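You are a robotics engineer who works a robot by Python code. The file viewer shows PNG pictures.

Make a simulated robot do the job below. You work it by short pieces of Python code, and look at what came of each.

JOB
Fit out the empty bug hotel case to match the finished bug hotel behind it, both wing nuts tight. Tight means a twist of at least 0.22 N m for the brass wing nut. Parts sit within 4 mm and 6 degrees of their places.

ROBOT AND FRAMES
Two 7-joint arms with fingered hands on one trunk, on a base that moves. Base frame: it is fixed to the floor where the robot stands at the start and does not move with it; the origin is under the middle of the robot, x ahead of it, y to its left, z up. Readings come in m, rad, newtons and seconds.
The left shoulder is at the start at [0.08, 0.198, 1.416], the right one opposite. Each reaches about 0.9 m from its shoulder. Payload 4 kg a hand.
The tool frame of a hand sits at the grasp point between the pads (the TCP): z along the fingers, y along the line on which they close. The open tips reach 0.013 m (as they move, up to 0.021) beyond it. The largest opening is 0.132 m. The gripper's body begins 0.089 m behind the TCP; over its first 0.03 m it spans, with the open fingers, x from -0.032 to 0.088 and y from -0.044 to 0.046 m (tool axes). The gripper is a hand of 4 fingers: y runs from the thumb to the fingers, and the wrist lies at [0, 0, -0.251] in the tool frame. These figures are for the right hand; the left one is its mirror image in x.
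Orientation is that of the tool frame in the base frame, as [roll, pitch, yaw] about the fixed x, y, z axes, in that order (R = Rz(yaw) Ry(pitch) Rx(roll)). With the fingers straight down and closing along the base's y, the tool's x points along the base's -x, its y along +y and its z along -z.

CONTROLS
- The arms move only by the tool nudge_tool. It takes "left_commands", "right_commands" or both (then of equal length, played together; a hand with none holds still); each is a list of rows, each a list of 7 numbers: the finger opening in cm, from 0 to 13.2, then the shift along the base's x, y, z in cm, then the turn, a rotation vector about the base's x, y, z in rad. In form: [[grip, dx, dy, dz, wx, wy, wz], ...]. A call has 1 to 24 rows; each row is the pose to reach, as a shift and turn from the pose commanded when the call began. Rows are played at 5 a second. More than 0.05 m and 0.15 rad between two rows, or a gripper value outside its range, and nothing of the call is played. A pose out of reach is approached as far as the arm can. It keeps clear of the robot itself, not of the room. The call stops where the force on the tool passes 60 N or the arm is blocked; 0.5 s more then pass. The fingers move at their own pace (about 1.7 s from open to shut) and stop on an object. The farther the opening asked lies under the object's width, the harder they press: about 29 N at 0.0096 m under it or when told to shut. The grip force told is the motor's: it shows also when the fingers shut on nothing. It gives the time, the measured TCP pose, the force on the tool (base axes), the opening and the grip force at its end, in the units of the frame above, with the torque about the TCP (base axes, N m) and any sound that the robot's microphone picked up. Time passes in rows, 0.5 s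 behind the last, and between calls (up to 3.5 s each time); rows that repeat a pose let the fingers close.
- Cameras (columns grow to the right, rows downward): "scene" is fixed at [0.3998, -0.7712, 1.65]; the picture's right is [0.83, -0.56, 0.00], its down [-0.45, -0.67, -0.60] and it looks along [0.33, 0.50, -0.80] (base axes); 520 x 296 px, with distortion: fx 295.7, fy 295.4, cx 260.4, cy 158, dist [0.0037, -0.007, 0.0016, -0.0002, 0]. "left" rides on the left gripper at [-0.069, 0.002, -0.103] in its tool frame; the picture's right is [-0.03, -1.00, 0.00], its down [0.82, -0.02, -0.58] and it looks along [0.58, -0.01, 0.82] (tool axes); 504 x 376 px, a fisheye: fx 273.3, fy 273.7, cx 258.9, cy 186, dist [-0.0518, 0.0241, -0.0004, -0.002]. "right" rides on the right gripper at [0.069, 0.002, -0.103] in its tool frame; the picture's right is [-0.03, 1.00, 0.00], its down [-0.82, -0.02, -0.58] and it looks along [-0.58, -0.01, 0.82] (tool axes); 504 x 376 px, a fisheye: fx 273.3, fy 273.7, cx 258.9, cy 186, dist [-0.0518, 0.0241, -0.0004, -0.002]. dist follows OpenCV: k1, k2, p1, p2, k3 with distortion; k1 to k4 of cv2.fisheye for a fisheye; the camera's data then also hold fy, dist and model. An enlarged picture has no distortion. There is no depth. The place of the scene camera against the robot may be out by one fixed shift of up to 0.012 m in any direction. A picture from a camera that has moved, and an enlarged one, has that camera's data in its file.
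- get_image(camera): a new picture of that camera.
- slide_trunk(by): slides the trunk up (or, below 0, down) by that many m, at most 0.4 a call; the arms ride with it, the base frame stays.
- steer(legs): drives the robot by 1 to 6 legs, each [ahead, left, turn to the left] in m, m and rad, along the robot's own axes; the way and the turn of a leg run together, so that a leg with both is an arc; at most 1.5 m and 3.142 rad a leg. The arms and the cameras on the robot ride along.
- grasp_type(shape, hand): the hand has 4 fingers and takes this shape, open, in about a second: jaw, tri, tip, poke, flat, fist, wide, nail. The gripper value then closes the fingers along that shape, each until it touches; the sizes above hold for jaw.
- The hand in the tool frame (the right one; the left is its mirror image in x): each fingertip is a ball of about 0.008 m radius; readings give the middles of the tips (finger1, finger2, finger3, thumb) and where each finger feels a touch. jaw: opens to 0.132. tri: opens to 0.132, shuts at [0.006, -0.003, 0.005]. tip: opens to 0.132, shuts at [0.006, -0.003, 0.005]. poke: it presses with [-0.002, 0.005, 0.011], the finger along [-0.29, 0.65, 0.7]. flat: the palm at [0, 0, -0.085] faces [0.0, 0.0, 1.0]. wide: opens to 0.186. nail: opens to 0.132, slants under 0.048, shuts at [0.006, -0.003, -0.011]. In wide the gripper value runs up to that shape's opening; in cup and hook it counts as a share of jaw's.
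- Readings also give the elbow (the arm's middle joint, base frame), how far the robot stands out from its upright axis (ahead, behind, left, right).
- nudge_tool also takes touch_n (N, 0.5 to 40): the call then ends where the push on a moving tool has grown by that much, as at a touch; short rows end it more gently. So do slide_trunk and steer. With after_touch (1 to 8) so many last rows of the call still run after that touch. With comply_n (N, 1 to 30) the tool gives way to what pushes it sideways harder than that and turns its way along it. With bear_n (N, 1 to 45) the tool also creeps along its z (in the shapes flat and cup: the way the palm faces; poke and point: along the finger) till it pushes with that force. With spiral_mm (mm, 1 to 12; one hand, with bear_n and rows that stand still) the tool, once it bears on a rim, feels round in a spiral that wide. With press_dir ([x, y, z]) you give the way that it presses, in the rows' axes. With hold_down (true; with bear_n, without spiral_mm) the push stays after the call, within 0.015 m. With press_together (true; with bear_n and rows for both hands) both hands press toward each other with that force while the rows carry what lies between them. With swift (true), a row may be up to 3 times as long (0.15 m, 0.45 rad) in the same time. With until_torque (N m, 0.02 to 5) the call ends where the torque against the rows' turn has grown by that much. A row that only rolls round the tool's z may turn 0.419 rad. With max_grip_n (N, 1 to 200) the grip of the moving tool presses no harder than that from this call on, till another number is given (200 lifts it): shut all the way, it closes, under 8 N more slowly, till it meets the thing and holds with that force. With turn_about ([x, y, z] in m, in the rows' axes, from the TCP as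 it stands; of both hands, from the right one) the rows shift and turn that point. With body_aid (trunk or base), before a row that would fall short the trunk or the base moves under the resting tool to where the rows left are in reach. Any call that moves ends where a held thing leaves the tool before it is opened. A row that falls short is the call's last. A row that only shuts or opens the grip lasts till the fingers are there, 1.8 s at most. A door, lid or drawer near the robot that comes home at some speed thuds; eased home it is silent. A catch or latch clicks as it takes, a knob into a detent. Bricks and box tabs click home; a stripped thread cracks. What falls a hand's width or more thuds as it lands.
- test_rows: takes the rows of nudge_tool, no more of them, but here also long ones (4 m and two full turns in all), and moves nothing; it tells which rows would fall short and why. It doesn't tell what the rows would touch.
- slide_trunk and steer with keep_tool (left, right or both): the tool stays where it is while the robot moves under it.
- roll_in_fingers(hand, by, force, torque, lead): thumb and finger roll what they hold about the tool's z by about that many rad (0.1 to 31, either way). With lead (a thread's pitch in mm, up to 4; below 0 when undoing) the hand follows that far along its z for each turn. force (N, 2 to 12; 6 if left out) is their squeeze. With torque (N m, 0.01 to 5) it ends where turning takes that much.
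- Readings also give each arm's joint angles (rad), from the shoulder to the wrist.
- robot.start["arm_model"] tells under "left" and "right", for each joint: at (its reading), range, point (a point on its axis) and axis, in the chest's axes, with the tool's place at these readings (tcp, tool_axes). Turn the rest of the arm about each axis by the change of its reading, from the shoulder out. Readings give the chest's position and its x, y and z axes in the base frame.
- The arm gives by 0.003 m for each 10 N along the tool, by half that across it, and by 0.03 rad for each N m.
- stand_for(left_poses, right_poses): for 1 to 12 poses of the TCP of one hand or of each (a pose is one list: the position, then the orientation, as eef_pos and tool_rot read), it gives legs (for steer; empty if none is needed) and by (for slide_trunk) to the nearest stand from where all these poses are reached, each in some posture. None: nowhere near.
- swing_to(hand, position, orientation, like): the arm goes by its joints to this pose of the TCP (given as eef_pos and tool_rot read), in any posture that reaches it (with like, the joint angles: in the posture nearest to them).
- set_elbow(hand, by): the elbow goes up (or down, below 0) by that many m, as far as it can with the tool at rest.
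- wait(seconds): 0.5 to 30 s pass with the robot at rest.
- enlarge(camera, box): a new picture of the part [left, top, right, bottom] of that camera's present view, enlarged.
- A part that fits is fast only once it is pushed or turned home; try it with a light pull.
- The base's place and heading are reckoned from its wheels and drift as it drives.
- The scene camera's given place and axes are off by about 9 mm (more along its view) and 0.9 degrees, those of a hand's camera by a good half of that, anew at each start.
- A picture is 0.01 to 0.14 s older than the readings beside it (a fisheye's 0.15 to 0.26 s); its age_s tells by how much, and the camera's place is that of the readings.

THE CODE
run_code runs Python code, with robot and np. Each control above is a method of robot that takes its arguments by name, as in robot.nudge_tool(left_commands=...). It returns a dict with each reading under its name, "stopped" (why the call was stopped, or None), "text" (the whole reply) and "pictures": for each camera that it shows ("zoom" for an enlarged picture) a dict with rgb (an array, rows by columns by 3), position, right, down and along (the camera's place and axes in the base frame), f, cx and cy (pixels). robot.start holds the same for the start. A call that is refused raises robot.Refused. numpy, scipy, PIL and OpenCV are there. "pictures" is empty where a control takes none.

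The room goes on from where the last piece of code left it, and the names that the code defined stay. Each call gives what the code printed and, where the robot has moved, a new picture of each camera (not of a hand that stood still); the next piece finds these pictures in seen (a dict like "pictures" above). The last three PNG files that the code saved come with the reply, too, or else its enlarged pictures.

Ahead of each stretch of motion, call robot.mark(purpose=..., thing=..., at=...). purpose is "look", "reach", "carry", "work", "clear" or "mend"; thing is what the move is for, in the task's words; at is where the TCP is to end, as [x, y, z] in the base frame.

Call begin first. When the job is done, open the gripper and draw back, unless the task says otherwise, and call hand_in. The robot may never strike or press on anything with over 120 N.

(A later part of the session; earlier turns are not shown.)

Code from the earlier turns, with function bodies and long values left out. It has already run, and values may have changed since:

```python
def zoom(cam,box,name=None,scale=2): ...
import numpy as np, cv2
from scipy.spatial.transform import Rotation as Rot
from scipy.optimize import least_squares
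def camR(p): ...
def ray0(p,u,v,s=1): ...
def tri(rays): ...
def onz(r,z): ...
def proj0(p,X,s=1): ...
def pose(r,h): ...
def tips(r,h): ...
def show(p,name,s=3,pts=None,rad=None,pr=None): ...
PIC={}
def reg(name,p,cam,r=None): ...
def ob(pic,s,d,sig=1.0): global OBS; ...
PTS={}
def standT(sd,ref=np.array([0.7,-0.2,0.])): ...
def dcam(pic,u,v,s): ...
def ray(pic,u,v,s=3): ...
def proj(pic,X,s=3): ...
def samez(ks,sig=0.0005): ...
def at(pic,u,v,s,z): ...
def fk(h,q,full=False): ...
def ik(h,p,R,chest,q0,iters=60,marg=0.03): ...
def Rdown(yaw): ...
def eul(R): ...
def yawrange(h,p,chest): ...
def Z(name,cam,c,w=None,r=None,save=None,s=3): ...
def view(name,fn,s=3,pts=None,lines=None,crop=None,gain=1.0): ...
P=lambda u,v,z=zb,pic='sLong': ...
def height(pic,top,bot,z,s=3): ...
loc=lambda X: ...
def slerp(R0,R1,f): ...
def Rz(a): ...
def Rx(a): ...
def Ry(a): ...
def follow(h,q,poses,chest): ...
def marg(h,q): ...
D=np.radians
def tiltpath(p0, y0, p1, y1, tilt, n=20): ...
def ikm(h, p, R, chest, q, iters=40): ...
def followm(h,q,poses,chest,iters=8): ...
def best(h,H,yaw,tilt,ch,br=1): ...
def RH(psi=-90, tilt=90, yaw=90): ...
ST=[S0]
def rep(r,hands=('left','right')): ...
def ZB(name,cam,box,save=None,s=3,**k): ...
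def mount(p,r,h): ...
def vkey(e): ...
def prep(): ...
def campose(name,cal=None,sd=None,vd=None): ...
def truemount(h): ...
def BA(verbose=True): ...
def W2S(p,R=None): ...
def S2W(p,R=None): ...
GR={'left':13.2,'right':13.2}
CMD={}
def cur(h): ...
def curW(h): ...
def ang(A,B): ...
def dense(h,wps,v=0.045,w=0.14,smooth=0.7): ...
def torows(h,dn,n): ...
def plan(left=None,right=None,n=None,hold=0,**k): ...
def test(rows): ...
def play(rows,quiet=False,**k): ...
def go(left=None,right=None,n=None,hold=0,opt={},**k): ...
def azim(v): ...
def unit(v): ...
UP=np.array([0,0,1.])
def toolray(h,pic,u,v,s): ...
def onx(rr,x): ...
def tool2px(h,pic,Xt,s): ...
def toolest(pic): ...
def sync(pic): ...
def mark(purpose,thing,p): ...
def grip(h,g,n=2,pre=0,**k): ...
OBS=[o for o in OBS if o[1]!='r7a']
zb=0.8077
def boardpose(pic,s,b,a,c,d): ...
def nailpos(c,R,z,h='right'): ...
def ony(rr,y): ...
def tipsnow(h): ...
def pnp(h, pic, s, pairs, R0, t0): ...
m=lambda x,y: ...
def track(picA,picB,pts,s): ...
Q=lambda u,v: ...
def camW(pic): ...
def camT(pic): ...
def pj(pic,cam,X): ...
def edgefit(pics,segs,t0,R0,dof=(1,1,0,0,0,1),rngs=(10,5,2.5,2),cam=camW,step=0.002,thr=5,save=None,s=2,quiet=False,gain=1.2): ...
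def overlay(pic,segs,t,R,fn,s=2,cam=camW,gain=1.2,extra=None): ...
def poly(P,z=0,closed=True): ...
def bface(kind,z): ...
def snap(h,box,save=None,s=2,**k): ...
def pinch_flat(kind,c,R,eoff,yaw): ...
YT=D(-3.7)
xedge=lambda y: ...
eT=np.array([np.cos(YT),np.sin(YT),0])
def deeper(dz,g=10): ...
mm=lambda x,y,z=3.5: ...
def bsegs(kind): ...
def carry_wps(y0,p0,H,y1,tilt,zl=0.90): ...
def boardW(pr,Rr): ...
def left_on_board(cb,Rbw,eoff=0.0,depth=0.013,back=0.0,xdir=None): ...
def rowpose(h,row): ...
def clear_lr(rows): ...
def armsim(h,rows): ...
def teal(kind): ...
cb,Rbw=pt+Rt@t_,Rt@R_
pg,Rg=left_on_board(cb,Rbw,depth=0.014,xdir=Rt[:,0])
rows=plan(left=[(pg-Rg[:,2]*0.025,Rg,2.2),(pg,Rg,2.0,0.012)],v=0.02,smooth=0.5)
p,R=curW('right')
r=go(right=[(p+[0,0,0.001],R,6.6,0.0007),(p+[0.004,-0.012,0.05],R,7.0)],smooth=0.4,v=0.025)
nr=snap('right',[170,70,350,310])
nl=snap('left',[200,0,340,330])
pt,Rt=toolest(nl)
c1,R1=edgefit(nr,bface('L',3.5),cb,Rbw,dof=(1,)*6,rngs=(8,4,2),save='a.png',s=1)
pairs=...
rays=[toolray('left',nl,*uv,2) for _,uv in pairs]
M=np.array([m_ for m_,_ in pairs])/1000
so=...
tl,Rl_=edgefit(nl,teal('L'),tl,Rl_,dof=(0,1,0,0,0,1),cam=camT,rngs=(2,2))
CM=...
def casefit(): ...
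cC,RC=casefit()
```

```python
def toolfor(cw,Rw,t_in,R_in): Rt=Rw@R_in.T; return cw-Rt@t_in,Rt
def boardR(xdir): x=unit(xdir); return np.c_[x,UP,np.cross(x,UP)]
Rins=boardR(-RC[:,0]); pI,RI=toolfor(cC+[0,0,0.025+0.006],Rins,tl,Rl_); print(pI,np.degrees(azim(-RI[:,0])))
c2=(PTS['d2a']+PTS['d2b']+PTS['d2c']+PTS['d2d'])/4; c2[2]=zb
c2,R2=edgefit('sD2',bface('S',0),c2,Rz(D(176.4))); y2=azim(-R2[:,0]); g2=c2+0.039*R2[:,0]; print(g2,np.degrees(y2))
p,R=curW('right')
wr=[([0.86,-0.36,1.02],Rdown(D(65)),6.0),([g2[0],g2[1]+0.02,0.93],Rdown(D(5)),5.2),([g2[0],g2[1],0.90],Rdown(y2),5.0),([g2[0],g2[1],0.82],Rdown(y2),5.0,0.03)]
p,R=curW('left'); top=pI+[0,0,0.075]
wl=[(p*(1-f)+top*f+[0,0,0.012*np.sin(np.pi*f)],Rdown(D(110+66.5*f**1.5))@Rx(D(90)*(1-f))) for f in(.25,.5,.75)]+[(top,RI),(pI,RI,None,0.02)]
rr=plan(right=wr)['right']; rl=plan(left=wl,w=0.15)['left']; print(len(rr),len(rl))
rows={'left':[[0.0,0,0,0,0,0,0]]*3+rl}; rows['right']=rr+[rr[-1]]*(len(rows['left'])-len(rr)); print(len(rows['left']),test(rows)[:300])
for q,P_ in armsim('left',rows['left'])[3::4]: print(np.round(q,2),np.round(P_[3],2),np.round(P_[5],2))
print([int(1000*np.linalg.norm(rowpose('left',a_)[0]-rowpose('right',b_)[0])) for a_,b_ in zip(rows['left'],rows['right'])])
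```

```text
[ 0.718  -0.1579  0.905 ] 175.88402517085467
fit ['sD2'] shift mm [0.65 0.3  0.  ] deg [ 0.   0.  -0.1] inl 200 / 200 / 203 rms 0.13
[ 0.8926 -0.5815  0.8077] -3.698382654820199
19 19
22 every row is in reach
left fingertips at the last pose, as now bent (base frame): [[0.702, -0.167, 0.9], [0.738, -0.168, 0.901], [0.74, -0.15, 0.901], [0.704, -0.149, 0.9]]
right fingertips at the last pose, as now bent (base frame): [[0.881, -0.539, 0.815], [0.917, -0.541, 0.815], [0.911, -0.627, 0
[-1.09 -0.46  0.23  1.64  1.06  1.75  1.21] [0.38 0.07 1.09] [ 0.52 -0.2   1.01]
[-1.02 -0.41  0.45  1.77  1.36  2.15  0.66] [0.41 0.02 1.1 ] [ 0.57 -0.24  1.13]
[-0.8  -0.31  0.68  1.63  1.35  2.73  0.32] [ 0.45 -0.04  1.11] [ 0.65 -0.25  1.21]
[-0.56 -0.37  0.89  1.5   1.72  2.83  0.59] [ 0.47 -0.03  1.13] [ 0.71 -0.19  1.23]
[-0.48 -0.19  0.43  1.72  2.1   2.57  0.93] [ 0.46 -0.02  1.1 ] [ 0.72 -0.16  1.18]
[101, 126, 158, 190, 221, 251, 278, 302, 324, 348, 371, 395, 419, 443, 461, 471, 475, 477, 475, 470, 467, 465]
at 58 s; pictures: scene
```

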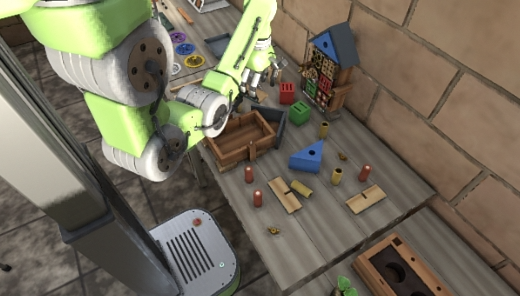

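```python
mark('carry','long divider',pI-[0,0,0.056])
r=play(rows); print(r['left_touch'])
def caseedges():
    s=[]
    for sy in(-1,1):
        s+=[((a/1000,sy*.062,0),(b/1000,sy*.062,0)) for a,b in((-95,-37.5),(-28.5,28.5),(37.5,95))]
        s+=[((x/1000,sy*.062,0),(x/1000,sy*.066,0)) for x in(-37.5,-28.5,28.5,37.5)]
        s+=[((-.108,sy*.075,0),(-.013,sy*.075,0)),((.013,sy*.075,0),(.100,sy*.075,0))]
    for sx in(-1,1):
        s+=[((sx*.095,a/1000,0),(sx*.095,b/1000,0)) for a,b in((-62,-4.5),(4.5,62))]+[((sx*.108,-.07,0),(sx*.108,.07,0))]+[((sx*.095,y,0),(sx*.099,y,0)) for y in(-.0045,.0045)]
    return s
nl=snap('left',[90,0,440,345]); overlay(nl,caseedges(),cC,RC,'a.png',3,extra=[(teal('L'),)+(lambda pt,Rt:(pt+Rt@tl,Rt@Rl_))(*toolest(nl))])
Z('sC2','scene',(243,135),86,r=ST[0]); prep(); cw,Rw=(lambda pt,Rt:(pt+Rt@tl,Rt@Rl_))(*toolest(nl)); overlay('sC2',caseedges(),cC,RC,'b.png',3,extra=[(bface('L',3.7)+bface('L',-3.7),cw,Rw)])
```

```text
left meas-cmd mm [-0.7 -1.3  0.7] deg [ 0.23  0.17 -0.14]
right meas-cmd mm [-3.1 -1.3 -1.6] deg [ 0.08 -0.23  0.04]
t 63.3 stopped: None
left [ 0.7211 -0.1602  0.9057] rpy [-179.6    0.2   -4.1] F [-0.5, 0.1, 0.0] T [0.03, -0.02, 0.0] w 0.0042 gf 18.4 q [-0.48 -0.13  0.26  1.78  2.18  2.47  1.02]
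right [ 0.8942 -0.5834  0.8184] rpy [179.9   0.2 176.5] F [0.2, -0.1, 0.7] T [0.0, 0.03, 0.03] w 0.0499 gf 0.0 q [0.37 0.5  0.11 0.8  2.63 1.69 0.75]
["left joints allow a turn about the tool's z of: [4.363, -1.92]", "right joints allow a turn about the tool's z of: [2.269, -3.84]", 'stops so far: 1']
[[-0.0184, 0.0049, 0.0051], [0.0174, 0.0042, 0.0042], [0.0184, -0.005, 0.0037], [-0.0176, -0.0027, 0.0046]]
at 63 s; pictures: scene, right, left, a.png, b.png
```

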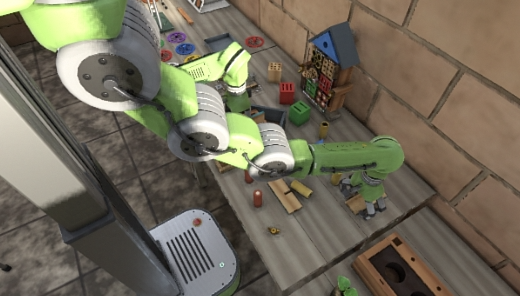

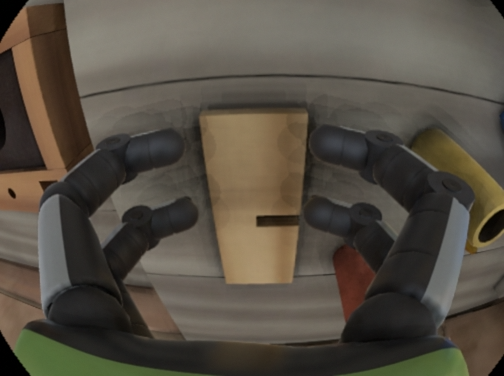

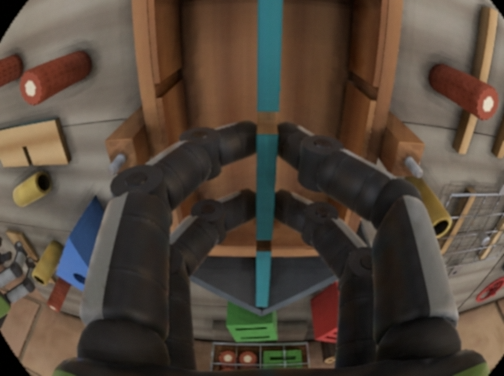

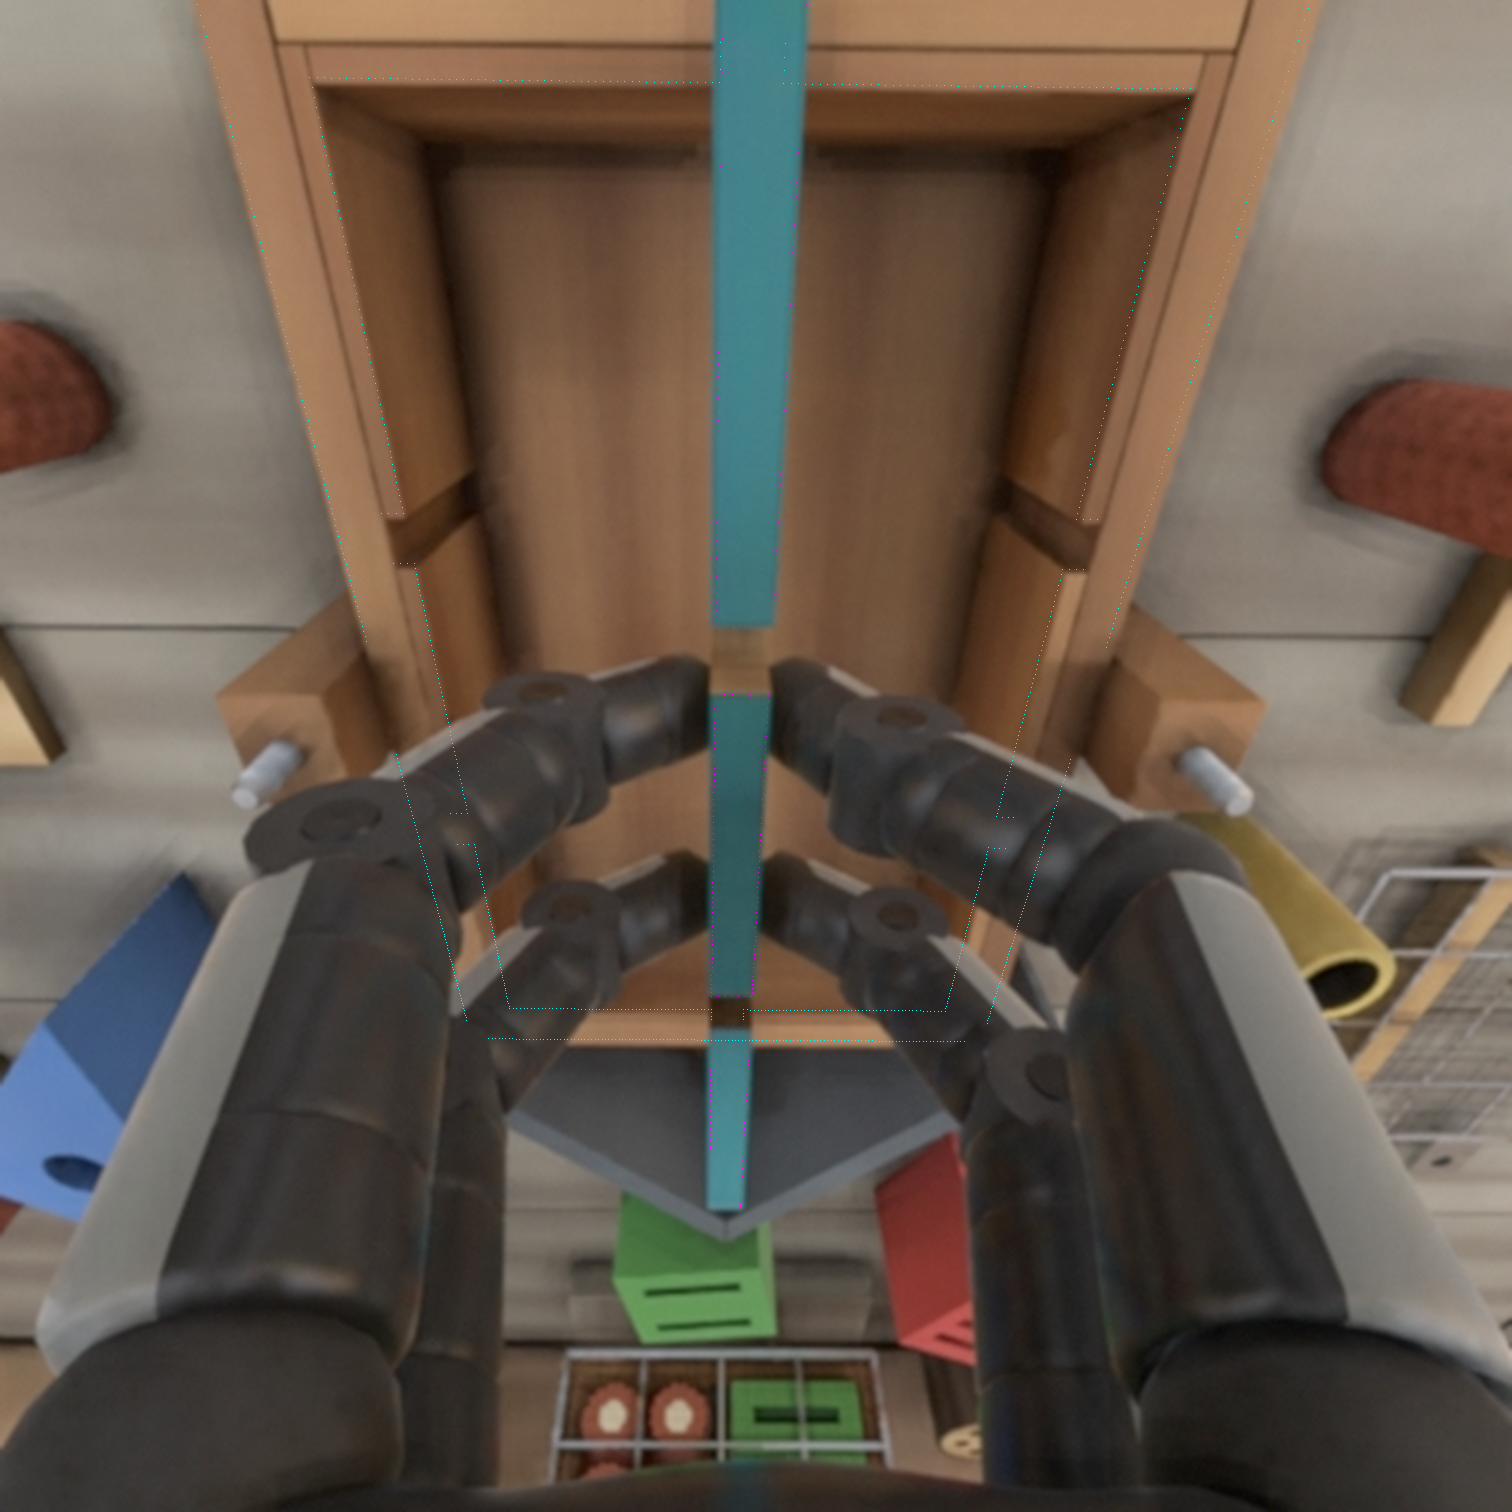

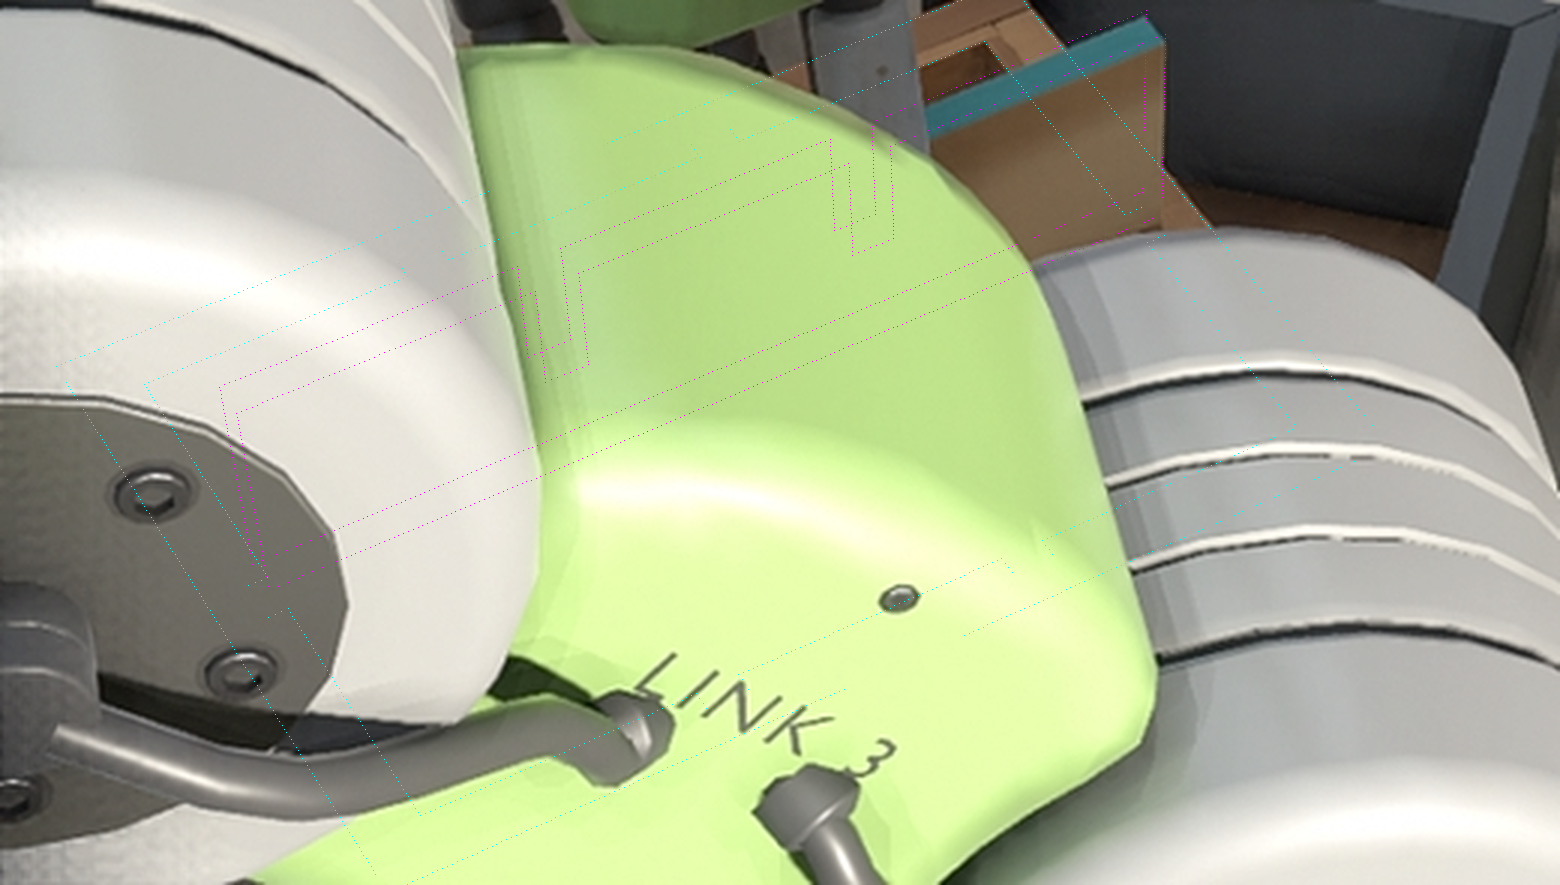

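```python
ob(nl,3,dict(in_nr=(313,85),in_nl=(1193,93),gR1a=(404,518),gR1b=(418,568),gL1a=(1086,523),gL1b=(1066,573),studR=(246,797),studL=(1240,801),roofapex=(724,1242),gr3=(614,1278),gr2=(643,1341),gr1=(776,1336),gA=(45,1027),gAbot=(185,872),tube1=(1345,985)))
OBS=[o for o in OBS if not(o[1]==nl and o[0]=='tube1')]
nl2=snap('left',[140,0,400,120],'a.png',3,gain=1.2)
BA(); cC,RC=casefit(); print(cC,np.degrees(azim(RC[:,0])))
```

```text
chi2 254.5 n 226 CAL {'scene': array([-0.0011,  0.0166, -0.0007,  0.0035,  0.0011, -0.    ]), 'left': array([-0.0021, -0.001 ,  0.0014, -0.0076, -0.0103, -0.003 ]), 'right': array([ 0.0049,  0.0036, -0.0009, -0.0005, -0.0021, -0.0061])} SD {0: array([0., 0., 0.]), 1: array([-0.0036,  0.0009, -0.0024])}
big: [('roofapex', 'zF', 1.3), ('case_fr', 'sCase', 0.9), ('in_nr', 'sCase', 0.9), ('gL1a', 'l1a', 0.9), ('in_nl', 'l2a', 0.9), ('in_fr', 'l2a', 1.1), ('roofR', 'l2a', 0.9), ('tube3', 'l2a', 0.8), ('red4', 'l2a', 0.9), ('red4', 'zA', 1.8), ('gr4', 'r22', 0.9), ('red3', 'r22', 1.0), ('log', 'r22', 1.4), ('roofapex', 'r22', 1.2), ('studR', 'r22', 2.3), ('stick2', 'r22', 1.2), ('gA', 'r22', 0.9), ('d1d', 'r22', 1.4), ('gA', 'l25', 1.2)] fix [1.7 1.6 0.6 0.7 0.4 0.7 1.  1.1 1.1 1.6 0.2 0.3 0.8 0.9 1.  0.7 0.6 0.6]
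[ 0.7207 -0.158   0.8584] -3.4836416639313836
at 63 s; pictures: a.png
```

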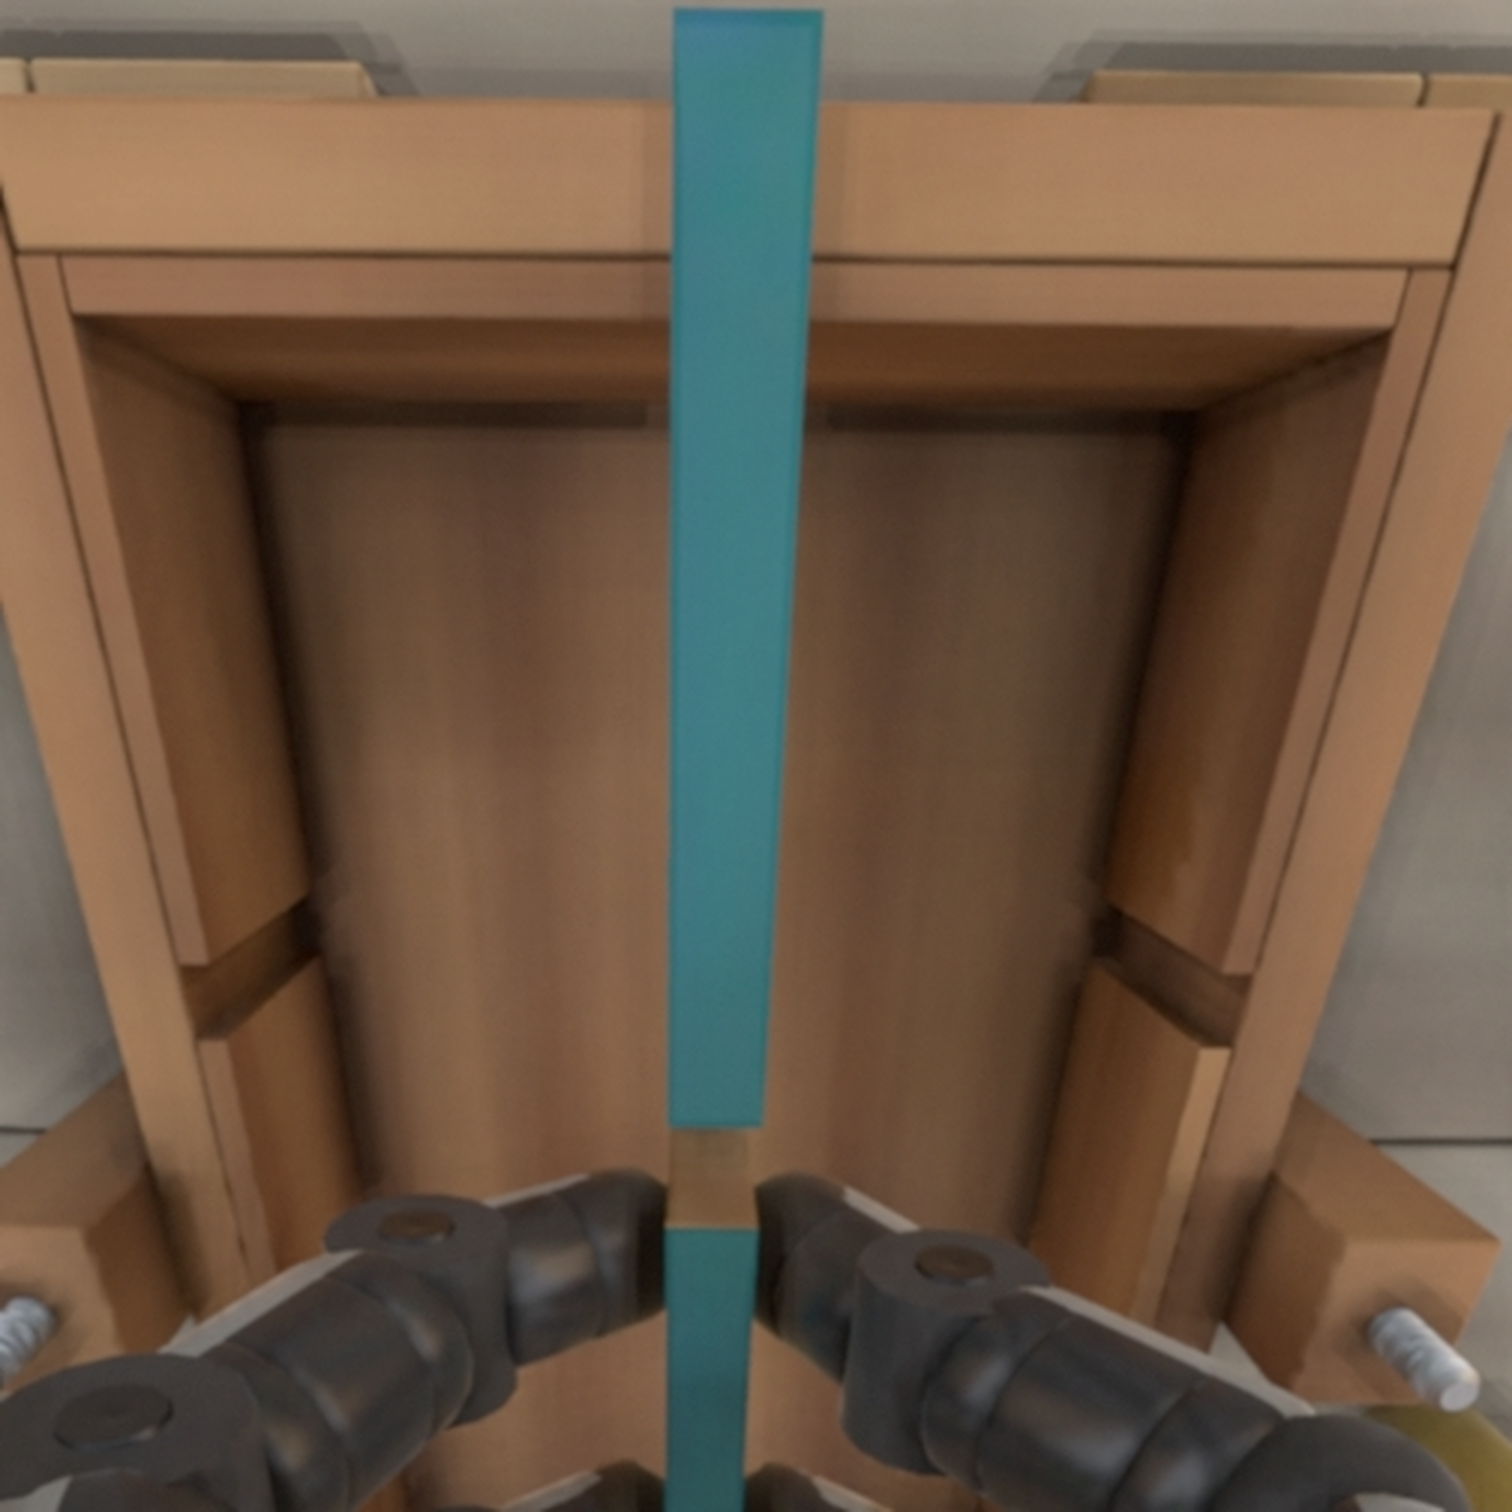

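```python
def pnpm(h,items,t0,R0,sig_t=0.003,sig_r=(0.01,0.01,0.02),quiet=False):
    # items: (model mm, pic,u,v,s); pose in tool frame with weak priors
    rays=[toolray(h,*it[1:]) for it in items]; M=np.array([it[0] for it in items])/1000
    so=least_squares(lambda x:np.r_[np.concatenate([np.cross(Xi-o,d) for Xi,(o,d) in zip(M@(Rot.from_rotvec(x[3:]).as_matrix()@R0).T+t0+x[:3],rays)])/0.0002,x[:3]/sig_t,x[3:]/np.array(sig_r)],np.zeros(6),x_scale=.001,loss='soft_l1')
    if not quiet: print('shift',np.round(so.x[:3]*1000,2),np.round(np.degrees(so.x[3:]),2),'res',np.round(np.linalg.norm(so.fun[:-6].reshape(-1,3),axis=1)*0.2,2))
    return t0+so.x[:3],Rot.from_rotvec(so.x[3:]).as_matrix()@R0
pt,Rt=toolest(nl); T=3.75
tc,Rc=pnpm('left',[((-95,-62,0),nl2,75,314,3),((-95,62,0),nl2,1390,330,3),((-99,-66,0),nl2,20,254,3),((-99,66,0),nl2,1452,266,3),((-37.5,-62,0),nl2,207,965,3),((-28.5,-62,0),nl2,226,1040,3),((-37.5,62,0),nl2,1224,974,3),((-28.5,62,0),nl2,1198,1047,3),
  ((0,-85.5,36.2),nl,246,797,3),((0,85.5,36.2),nl,1240,801,3),((197.3,0,11.5),nl,724,1242,3)],Rt.T@(cC-pt),Rt.T@RC,sig_r=(.003,.003,.01))
tl,Rl_=pnpm('left',[((98,25,-T),nl2,674,9,3),((98,25,T),nl2,823,10,3),((37.5,25,-T),nl2,669,1127,3),((37.5,25,T),nl2,763,1128,3),((28.5,25,-T),nl2,667,1228,3),((28.5,25,T),nl2,757,1229,3),
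  ((-28.5,25,-T),nl,712,996,3),((-28.5,25,T),nl,755,996,3),((-37.5,25,-T),nl,710,1029,3),((-37.5,25,T),nl,752,1029,3),((-98,25,-T),nl,707,1210,3),((-98,25,T),nl,744,1210,3)],tl,Rl_,sig_r=(.001,.01,.01))
def incase(tb_,Rb_,tc,Rc): return Rc.T@(tb_-tc),Rc.T@Rb_
d,Rd=incase(tl,Rl_,tc,Rc); print(d*1000,Rd)
for x in(-.098,.098): print('bottom end',(d+Rd@[x,-.025,0])*1000)
```

```text
shift [0.33 0.03 0.4 ] [-0.12  0.22  0.03] res [0.35 0.19 0.47 0.2  0.28 0.11 0.45 0.31 0.51 0.9  0.24]
shift [-0.02  0.15  1.06] [-0.    0.25 -0.17] res [0.2  0.18 0.16 0.17 0.3  0.14 0.18 0.19 0.28 0.31 0.63 0.29]
[ 0.037  -1.4212 30.3907] [[-1.      0.0031 -0.0004]
 [-0.0004 -0.0054  1.    ]
 [ 0.003   1.      0.0054]]
bottom end [97.9603 -1.2449  5.0923]
bottom end [-98.0388  -1.3281   5.69  ]
at 63 s; pictures: none, as the robot has not moved
```

```python
def settool_from_case(h,tc,Rc):
    Rt=RC@Rc.T; CMD[h]=W2S(cC-Rt@tc,Rt)
settool_from_case('left',tc,Rc)
pI,RI=toolfor(cC+[0,0,0.025+0.002],boardR(-RC[:,0]),tl,Rl_)
r=go(left=[(pI,RI)],n=2,hold=1,smooth=0)
old,old2=nl,nl2
def retrack(items,mp):
    out=[]
    for it in items:
        new=mp[it[1]]; q=track(it[1],new,[it[2:4]],it[4])[0]; out.append((it[0],new,q[0],q[1],it[4]))
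    return out
citems=[((-95,-62,0),old2,75,314,3),((-95,62,0),old2,1390,330,3),((-99,-66,0),old2,20,254,3),((-99,66,0),old2,1452,266,3),((-37.5,-62,0),old2,207,965,3),((-28.5,-62,0),old2,226,1040,3),((-37.5,62,0),old2,1224,974,3),((-28.5,62,0),old2,1198,1047,3),
  ((0,-85.5,36.2),old,246,797,3),((0,85.5,36.2),old,1240,801,3),((197.3,0,11.5),old,724,1242,3)]
nl=snap('left',[90,0,440,345]); nl2=snap('left',[140,0,400,120])
pt,Rt=curW('left')
def relocate(h,items,mp,t_old,R_old,t_new,R_new):
    out=[]
    for it in items:
        new=mp[it[1]]; X=np.array(it[0])/1000; s=it[4]
        d=tool2px(h,new,t_new+R_new@X,s)[0]-tool2px(h,it[1],t_old+R_old@X,s)[0]
        a=cv2.cvtColor(PIC[it[1]]['p']['rgb'],cv2.COLOR_RGB2GRAY); b=cv2.cvtColor(PIC[new]['p']['rgb'],cv2.COLOR_RGB2GRAY)
        p=((np.array([it[2:4]],np.float32)+0.5)/s-0.5).reshape(1,1,2); g=(p+d/s).astype(np.float32)
        if not(5<g[0,0,0]<499 and 5<g[0,0,1]<499): continue
        q,st,err=cv2.calcOpticalFlowPyrLK(a,b,p,g,winSize=(13,13),maxLevel=1,flags=cv2.OPTFLOW_USE_INITIAL_FLOW)
        if st[0]: q=(q[0,0]+0.5)*s-0.5; out.append((it[0],new,float(q[0]),float(q[1]),s))
    return out
it2=relocate('left',citems,{old:nl,old2:nl2},tc,Rc,Rt.T@(cC-pt),Rt.T@RC)
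tc2,Rc2=pnpm('left',it2,Rt.T@(cC-pt),Rt.T@RC,sig_r=(.003,.003,.01))
d,Rd=incase(tl,Rl_,tc2,Rc2)
for x in(-.098,.098): print('bottom end',(d+Rd@[x,-.025,0])*1000)
view(nl2,'a.png',1)
```

```text
left meas-cmd mm [-0.6  1.6  0.8] deg [-0.38 -0.09  0.12]
t 64.6 stopped: None
left [ 0.721  -0.157   0.9029] rpy [179.9   0.2  -4. ] F [-0.6, 0.6, -0.2] T [0.04, 0.0, -0.02] w 0.0042 gf 18.0 q [-0.47 -0.13  0.24  1.79  2.21  2.44  1.03]
["left joints allow a turn about the tool's z of: [4.189, -1.92]", 'stops so far: 1']
shift [ 1.03 -0.55 -0.18] [-0.01  0.09  0.09] res [0.49 0.19 0.26 0.25 0.36 0.56 0.36 0.44 0.84 0.37]
bottom end [96.9621 -0.3891  1.6762]
bottom end [-99.0375  -0.6824   1.9674]
at 65 s; pictures: scene, left, a.png
```

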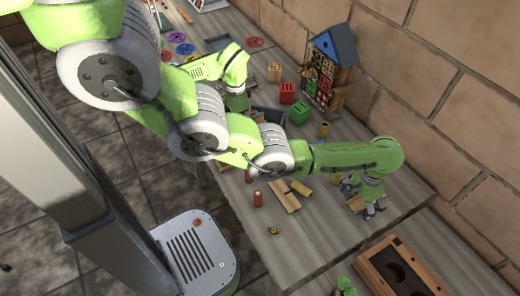

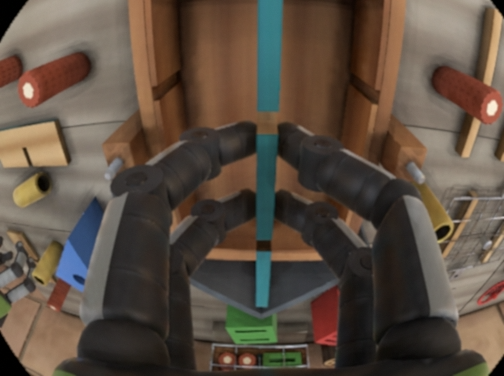

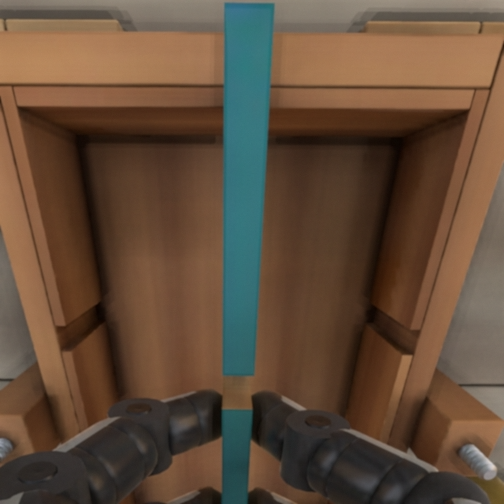

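```python
settool_from_case('left',tc2,Rc2)
pI,RI=toolfor(cC+[0,0,0.025+0.0015],boardR(-RC[:,0]),tl,Rl_); RI=curW('left')[1]
r=go(left=[(pI,RI,None,0.001),(pI-[0,0,0.006],RI,None,0.002),(pI-[0,0,0.045],RI,None,0.005),(pI-[0,0,0.055],RI,None,0.003)],smooth=0,opt=dict(touch_n=4))
```

```text
left meas-cmd mm [0.8 3.2 2.7] deg [-0.27 -0.13  0.03]
t 68.5 stopped: stopped in row 16 (left hand): the force on the tool changed by as much as was asked; the commanded pose now lies on the row's line, as far along as the tool got
left [ 0.7224 -0.1554  0.8493] rpy [180.    0.2  -4. ] F [0.4, -1.4, -0.3] T [0.01, 0.05, 0.03] w 0.004 gf 18.4 q [-0.47 -0.09  0.13  1.71  2.39  2.17  1.21]
["left joints allow a turn about the tool's z of: [4.189, -1.745]", 'stops so far: 1', "stopped in row 16 (left hand): the force on the tool changed by as much as was asked; the commanded pose now lies on the row's line, as far along as the tool got"]
at 69 s; pictures: scene, left
```

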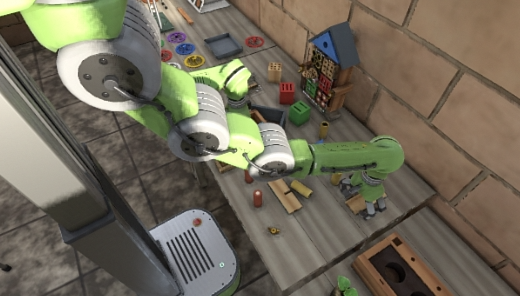

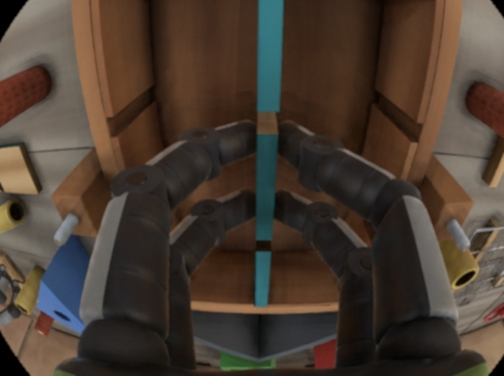

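```python
H2=np.array([0.80,-0.27,0.99]); YH=D(70); eH=np.array([np.cos(YH),np.sin(YH),0]); nH=np.array([np.sin(YH),-np.cos(YH),0])
LW=H2+0.085*eH-0.011*nH+[0,0,0.085]
p,R=curW('left'); mark('clear','long divider',LW)
r=go(left=[(p+[0,0,0.0005],R,2.2,0.0004),(p+[0,0,0.07],R,2.4,0.03),(p*0.5+LW*0.5+[0,0,0.05],Rdown(D(125)),2.6),(LW,Rdown(YH),2.6)],smooth=0.5)
nl=snap('left',[90,0,300,180],'a.png',2,gain=1.2)
```

```text
left meas-cmd mm [ 0.3 -0.2 -1.1] deg [0.16 0.1  0.08]
t 72.6 stopped: None
left [ 0.8226 -0.1871  1.0739] rpy [ 179.9    0.1 -109.8] F [-0.3, 0.2, -0.2] T [-0.01, 0.0, 0.02] w 0.0259 gf 0.0 q [-0.43 -0.16  1.44  0.7   2.07  2.61 -0.99]
["left joints allow a turn about the tool's z of: [2.094, -4.189]", 'stops so far: 1']
at 73 s; pictures: scene, left, a.png
```

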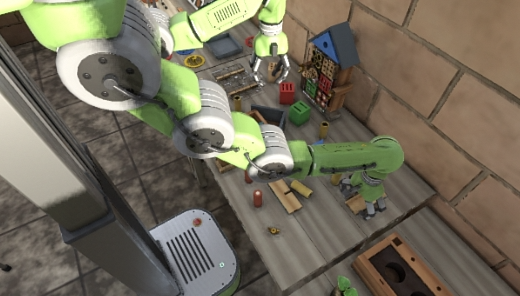

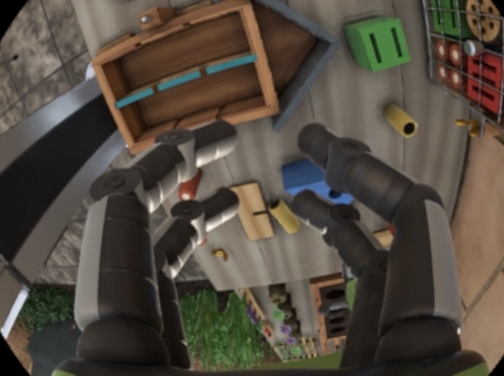

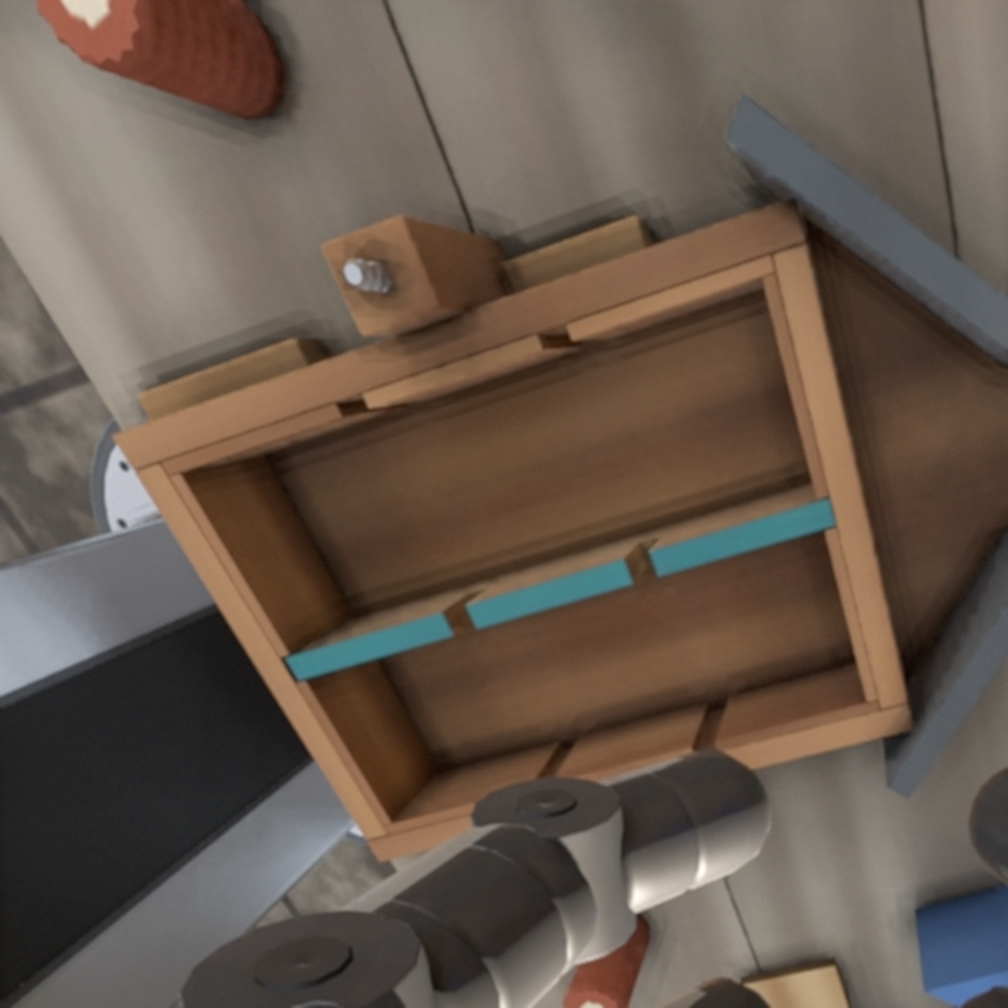

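```python
def pinch_flat(kind,c,R,eoff,yaw,g=4):
    n=snap('right',[150,30,370,330]); c,R=edgefit(n,bface(kind,0),c,R,save='a.png',s=1)
    CMD['right']=W2S(*toolest(n)); e=R[:,0]; gp=c+eoff*e; y=azim(e); y+=np.round((yaw-y)/np.pi)*np.pi; Rg=Rdown(y); gp=gp-Rg[:,1]*0.0003
    print('correction',np.round((gp-curW('right')[0])[:2]*1000,1))
    r=go(right=[([gp[0],gp[1],0.810],Rg,5.0,0.004),([gp[0],gp[1],0.793],Rg,5.0,0.003)],smooth=0,opt=dict(touch_n=4,quiet=True))
    print(r['stopped'],r['right_eef_pos'],r['right_force'],r.get('right_touch'))
    if r['stopped'] and r['right_eef_pos'][2]<0.8015:
        r=robot.nudge_tool(right_commands=[[3.6,0,0,-0.08,0,0,0],[3.6,0,0,-0.08,0,0,0]],max_grip_n=g); GR['right']=3.6
        rep(r,['right']); print(r.get('right_touch'),r['right_fingertips'])
    return c,R,gp,y
mark('reach','short divider',[g2[0],g2[1],0.7985])
c2,R2,gp,y=pinch_flat('S',c2,R2,0.039,y2)
z0=0.7988; endp=np.array([xedge(-0.609),-0.609,z0])-0.028*eT
rows=plan(right=[([0.78,-0.597,z0],Rdown(YT)),([0.65,-0.612,z0],Rdown(YT)),([0.56,-0.6105,z0],Rdown(YT)),(endp,Rdown(YT),None,0.018)],v=0.03); print(len(rows['right']),test(rows)[:60])
```

```text
fit ['r30'] shift mm [ 1.08 -0.2   0.  ] deg [0.   0.   0.09] inl 95 / 160 / 203 rms 0.2
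correction [4.  0.4]
stopped in row 9 (right hand): the force on the tool changed by as much as was asked; the commanded pose now lies on the row's line, as far along as the tool got [0.8988, -0.5837, 0.7987] [-0.4, -0.7, 2.2] [[0.0214, 0.0292, -0.0012], None, [-0.0163, -0.0285, -0.0017], None]
t 75.8 stopped: None
right [ 0.8987 -0.5837  0.7983] rpy [179.9   0.2 176.5] F [0.5, 0.4, 0.7] T [0.07, 0.01, -0.01] w 0.0484 gf 3.0 q [ 0.37  0.64 -0.09  0.78  2.68  1.58  0.8 ]
["right joints allow a turn about the tool's z of: [2.094, -3.84]", 'stops so far: 1']
[[0.018, 0.0251, -0.0084], [-0.018, 0.0252, -0.0084], [-0.0173, -0.0251, -0.0101], [0.0179, -0.0255, -0.0095]] [[0.0181, 0.0305, -0.0103], [-0.0177, 0.0305, -0.0105], [-0.0189, -0.0308, -0.0094], [0.0182, -0.031, -0.011]]
16 every row is in reach
right fingertips at the last pose, as
at 76 s; pictures: scene, right, a.png
```

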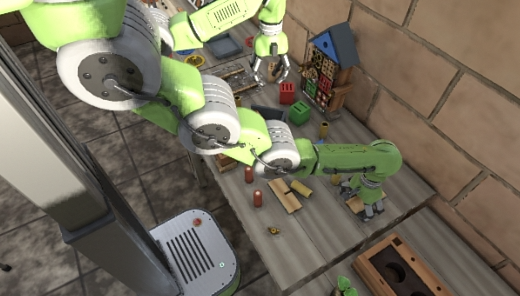

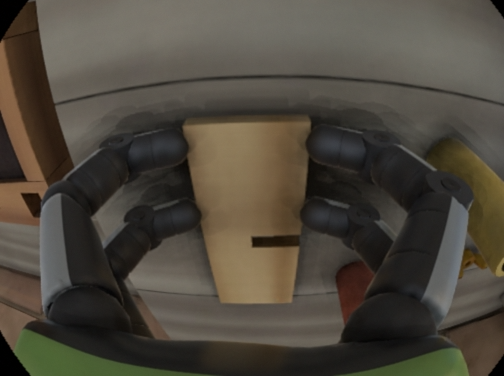

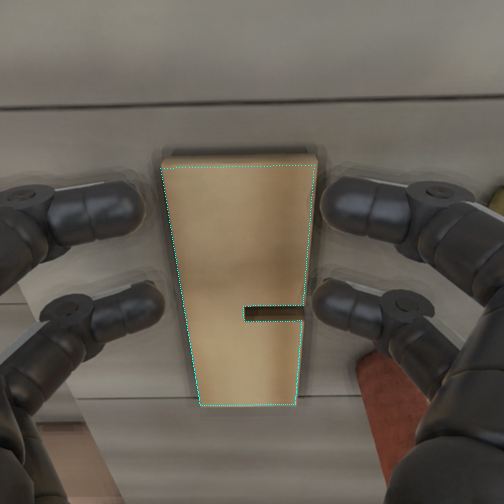

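```python
mark('carry','short divider',endp)
r=play(rows); print(r.get('right_touch'),r['right_fingertips'])
RS0=np.diag([1.,-1,-1])  # short board in the right tool: teal on the thumb side
n=snap('right',[140,60,380,345])
tb,Rb=edgefit(n,bface('S',3.75),np.array([-0.039,0,-0.0055]),RS0,dof=(1,)*6,cam=camT,rngs=(6,3,2),save='a.png',s=2); print(tb)
```

```text
right meas-cmd mm [-0.3  3.1  1.7] deg [0.05 0.23 0.03]
t 79.9 stopped: stopped in row 16 (right hand): the held thing left the tool; the commanded pose is now the measured one
right [ 0.5247 -0.6054  0.8005] rpy [180.   -0.2 176.5] F [-0.3, 0.6, 0.8] T [0.05, -0.05, 0.0] w 0.0421 gf 4.0 q [ 1.11 -0.42  0.17  1.8   2.54  1.88 -0.08]
["right joints allow a turn about the tool's z of: [2.967, -2.967]", 'stops so far: 1', 'stopped in row 16 (right hand): the held thing left the tool; the commanded pose is now the measured one']
[None, [-0.0198, 0.026, -0.0045], [-0.0192, -0.0233, -0.0099], None] [[0.0181, 0.0281, -0.0117], [-0.0174, 0.0295, -0.0095], [-0.0174, -0.0298, -0.0104], [0.0176, -0.029, -0.01]]
fit ['r31'] shift mm [-4.79 -1.44  3.34] deg [ 8.16 -4.91  3.13] inl 78 / 88 / 203 rms 0.24
[-0.0438 -0.0014 -0.0022]
at 80 s; pictures: scene, right, a.png
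```

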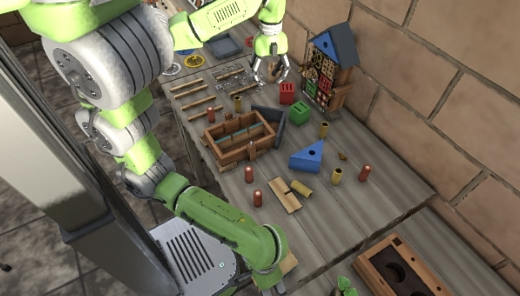

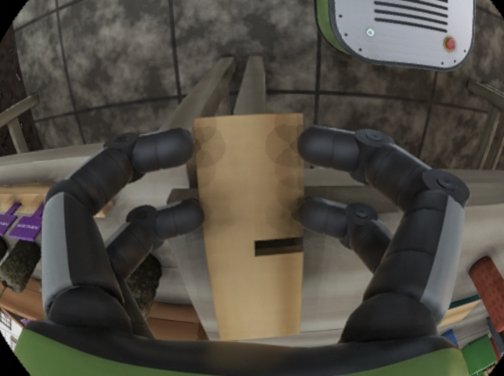

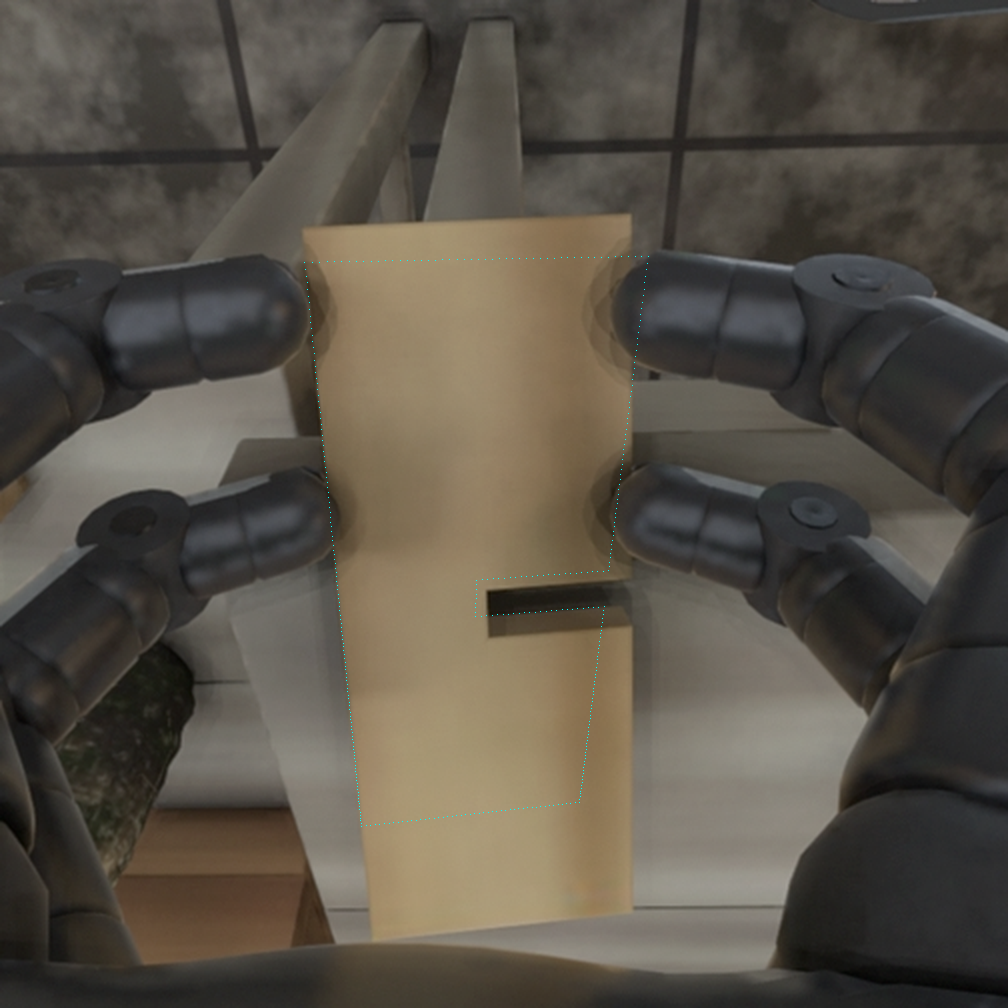

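```python
tb,Rb=pnp('right',n,2,[(mm(65,25,3.75),(303,227)),(mm(65,-25,3.75),(632,213)),(mm(-65,25,3.75),(372,941)),(mm(-65,-25,3.75),(633,911)),(mm(4.5,0,3.75),(487,590)),(mm(-4.5,0,3.75),(489,637)),(mm(-4.5,-25,3.75),(633,627))],RS0,np.array([-0.039,0,-0.0055]))
pt,Rt=toolest(n); cw,Rw=pt+Rt@tb,Rt@Rb; print(cw,'COM inside edge mm',(cw[0]-xedge(cw[1]))*1000,'tilt',np.degrees(np.arcsin(Rw[2,0])),np.degrees(np.arcsin(Rw[2,1])))
for x in(65,21,10,0,-65): print(x,[np.round(cw+Rw@mm(x,y,-3.75),4) for y in(25,-25)])
print(pt,xedge(pt[1]),ST[0]['right_fingertips'],tipsnow('right'))
```

```text
pnp res mm [0.16 0.1  0.08 0.12 0.14 0.21 0.19] t [-0.0378  0.0015 -0.0124] rot deg [  6.05 -21.59  -0.2 ]
[ 0.5575 -0.606   0.8126] COM inside edge mm 9.003546219912838 tilt -21.335908545904676 5.951358809262454
65 [array([ 0.4964, -0.6289,  0.7881]), array([ 0.5003, -0.5793,  0.7829])]
21 [array([ 0.5373, -0.6305,  0.8041]), array([ 0.5413, -0.5809,  0.7989])]
10 [array([ 0.5476, -0.6309,  0.8081]), array([ 0.5515, -0.5813,  0.8029])]
0 [array([ 0.5569, -0.6312,  0.8117]), array([ 0.5608, -0.5817,  0.8065])]
-65 [array([ 0.6174, -0.6336,  0.8354]), array([ 0.6213, -0.584 ,  0.8302])]
[ 0.5197 -0.605   0.8004] 0.5485786913839533 [[0.0181, 0.0281, -0.0117], [-0.0174, 0.0295, -0.0095], [-0.0174, -0.0298, -0.0104], [0.0176, -0.029, -0.01]] [[ 0.0185  0.0273 -0.0104]
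 [-0.0185  0.0296 -0.0086]
 [-0.0182 -0.0305 -0.0096]
 [ 0.0179 -0.0298 -0.0084]]
at 82 s; pictures: scene
```

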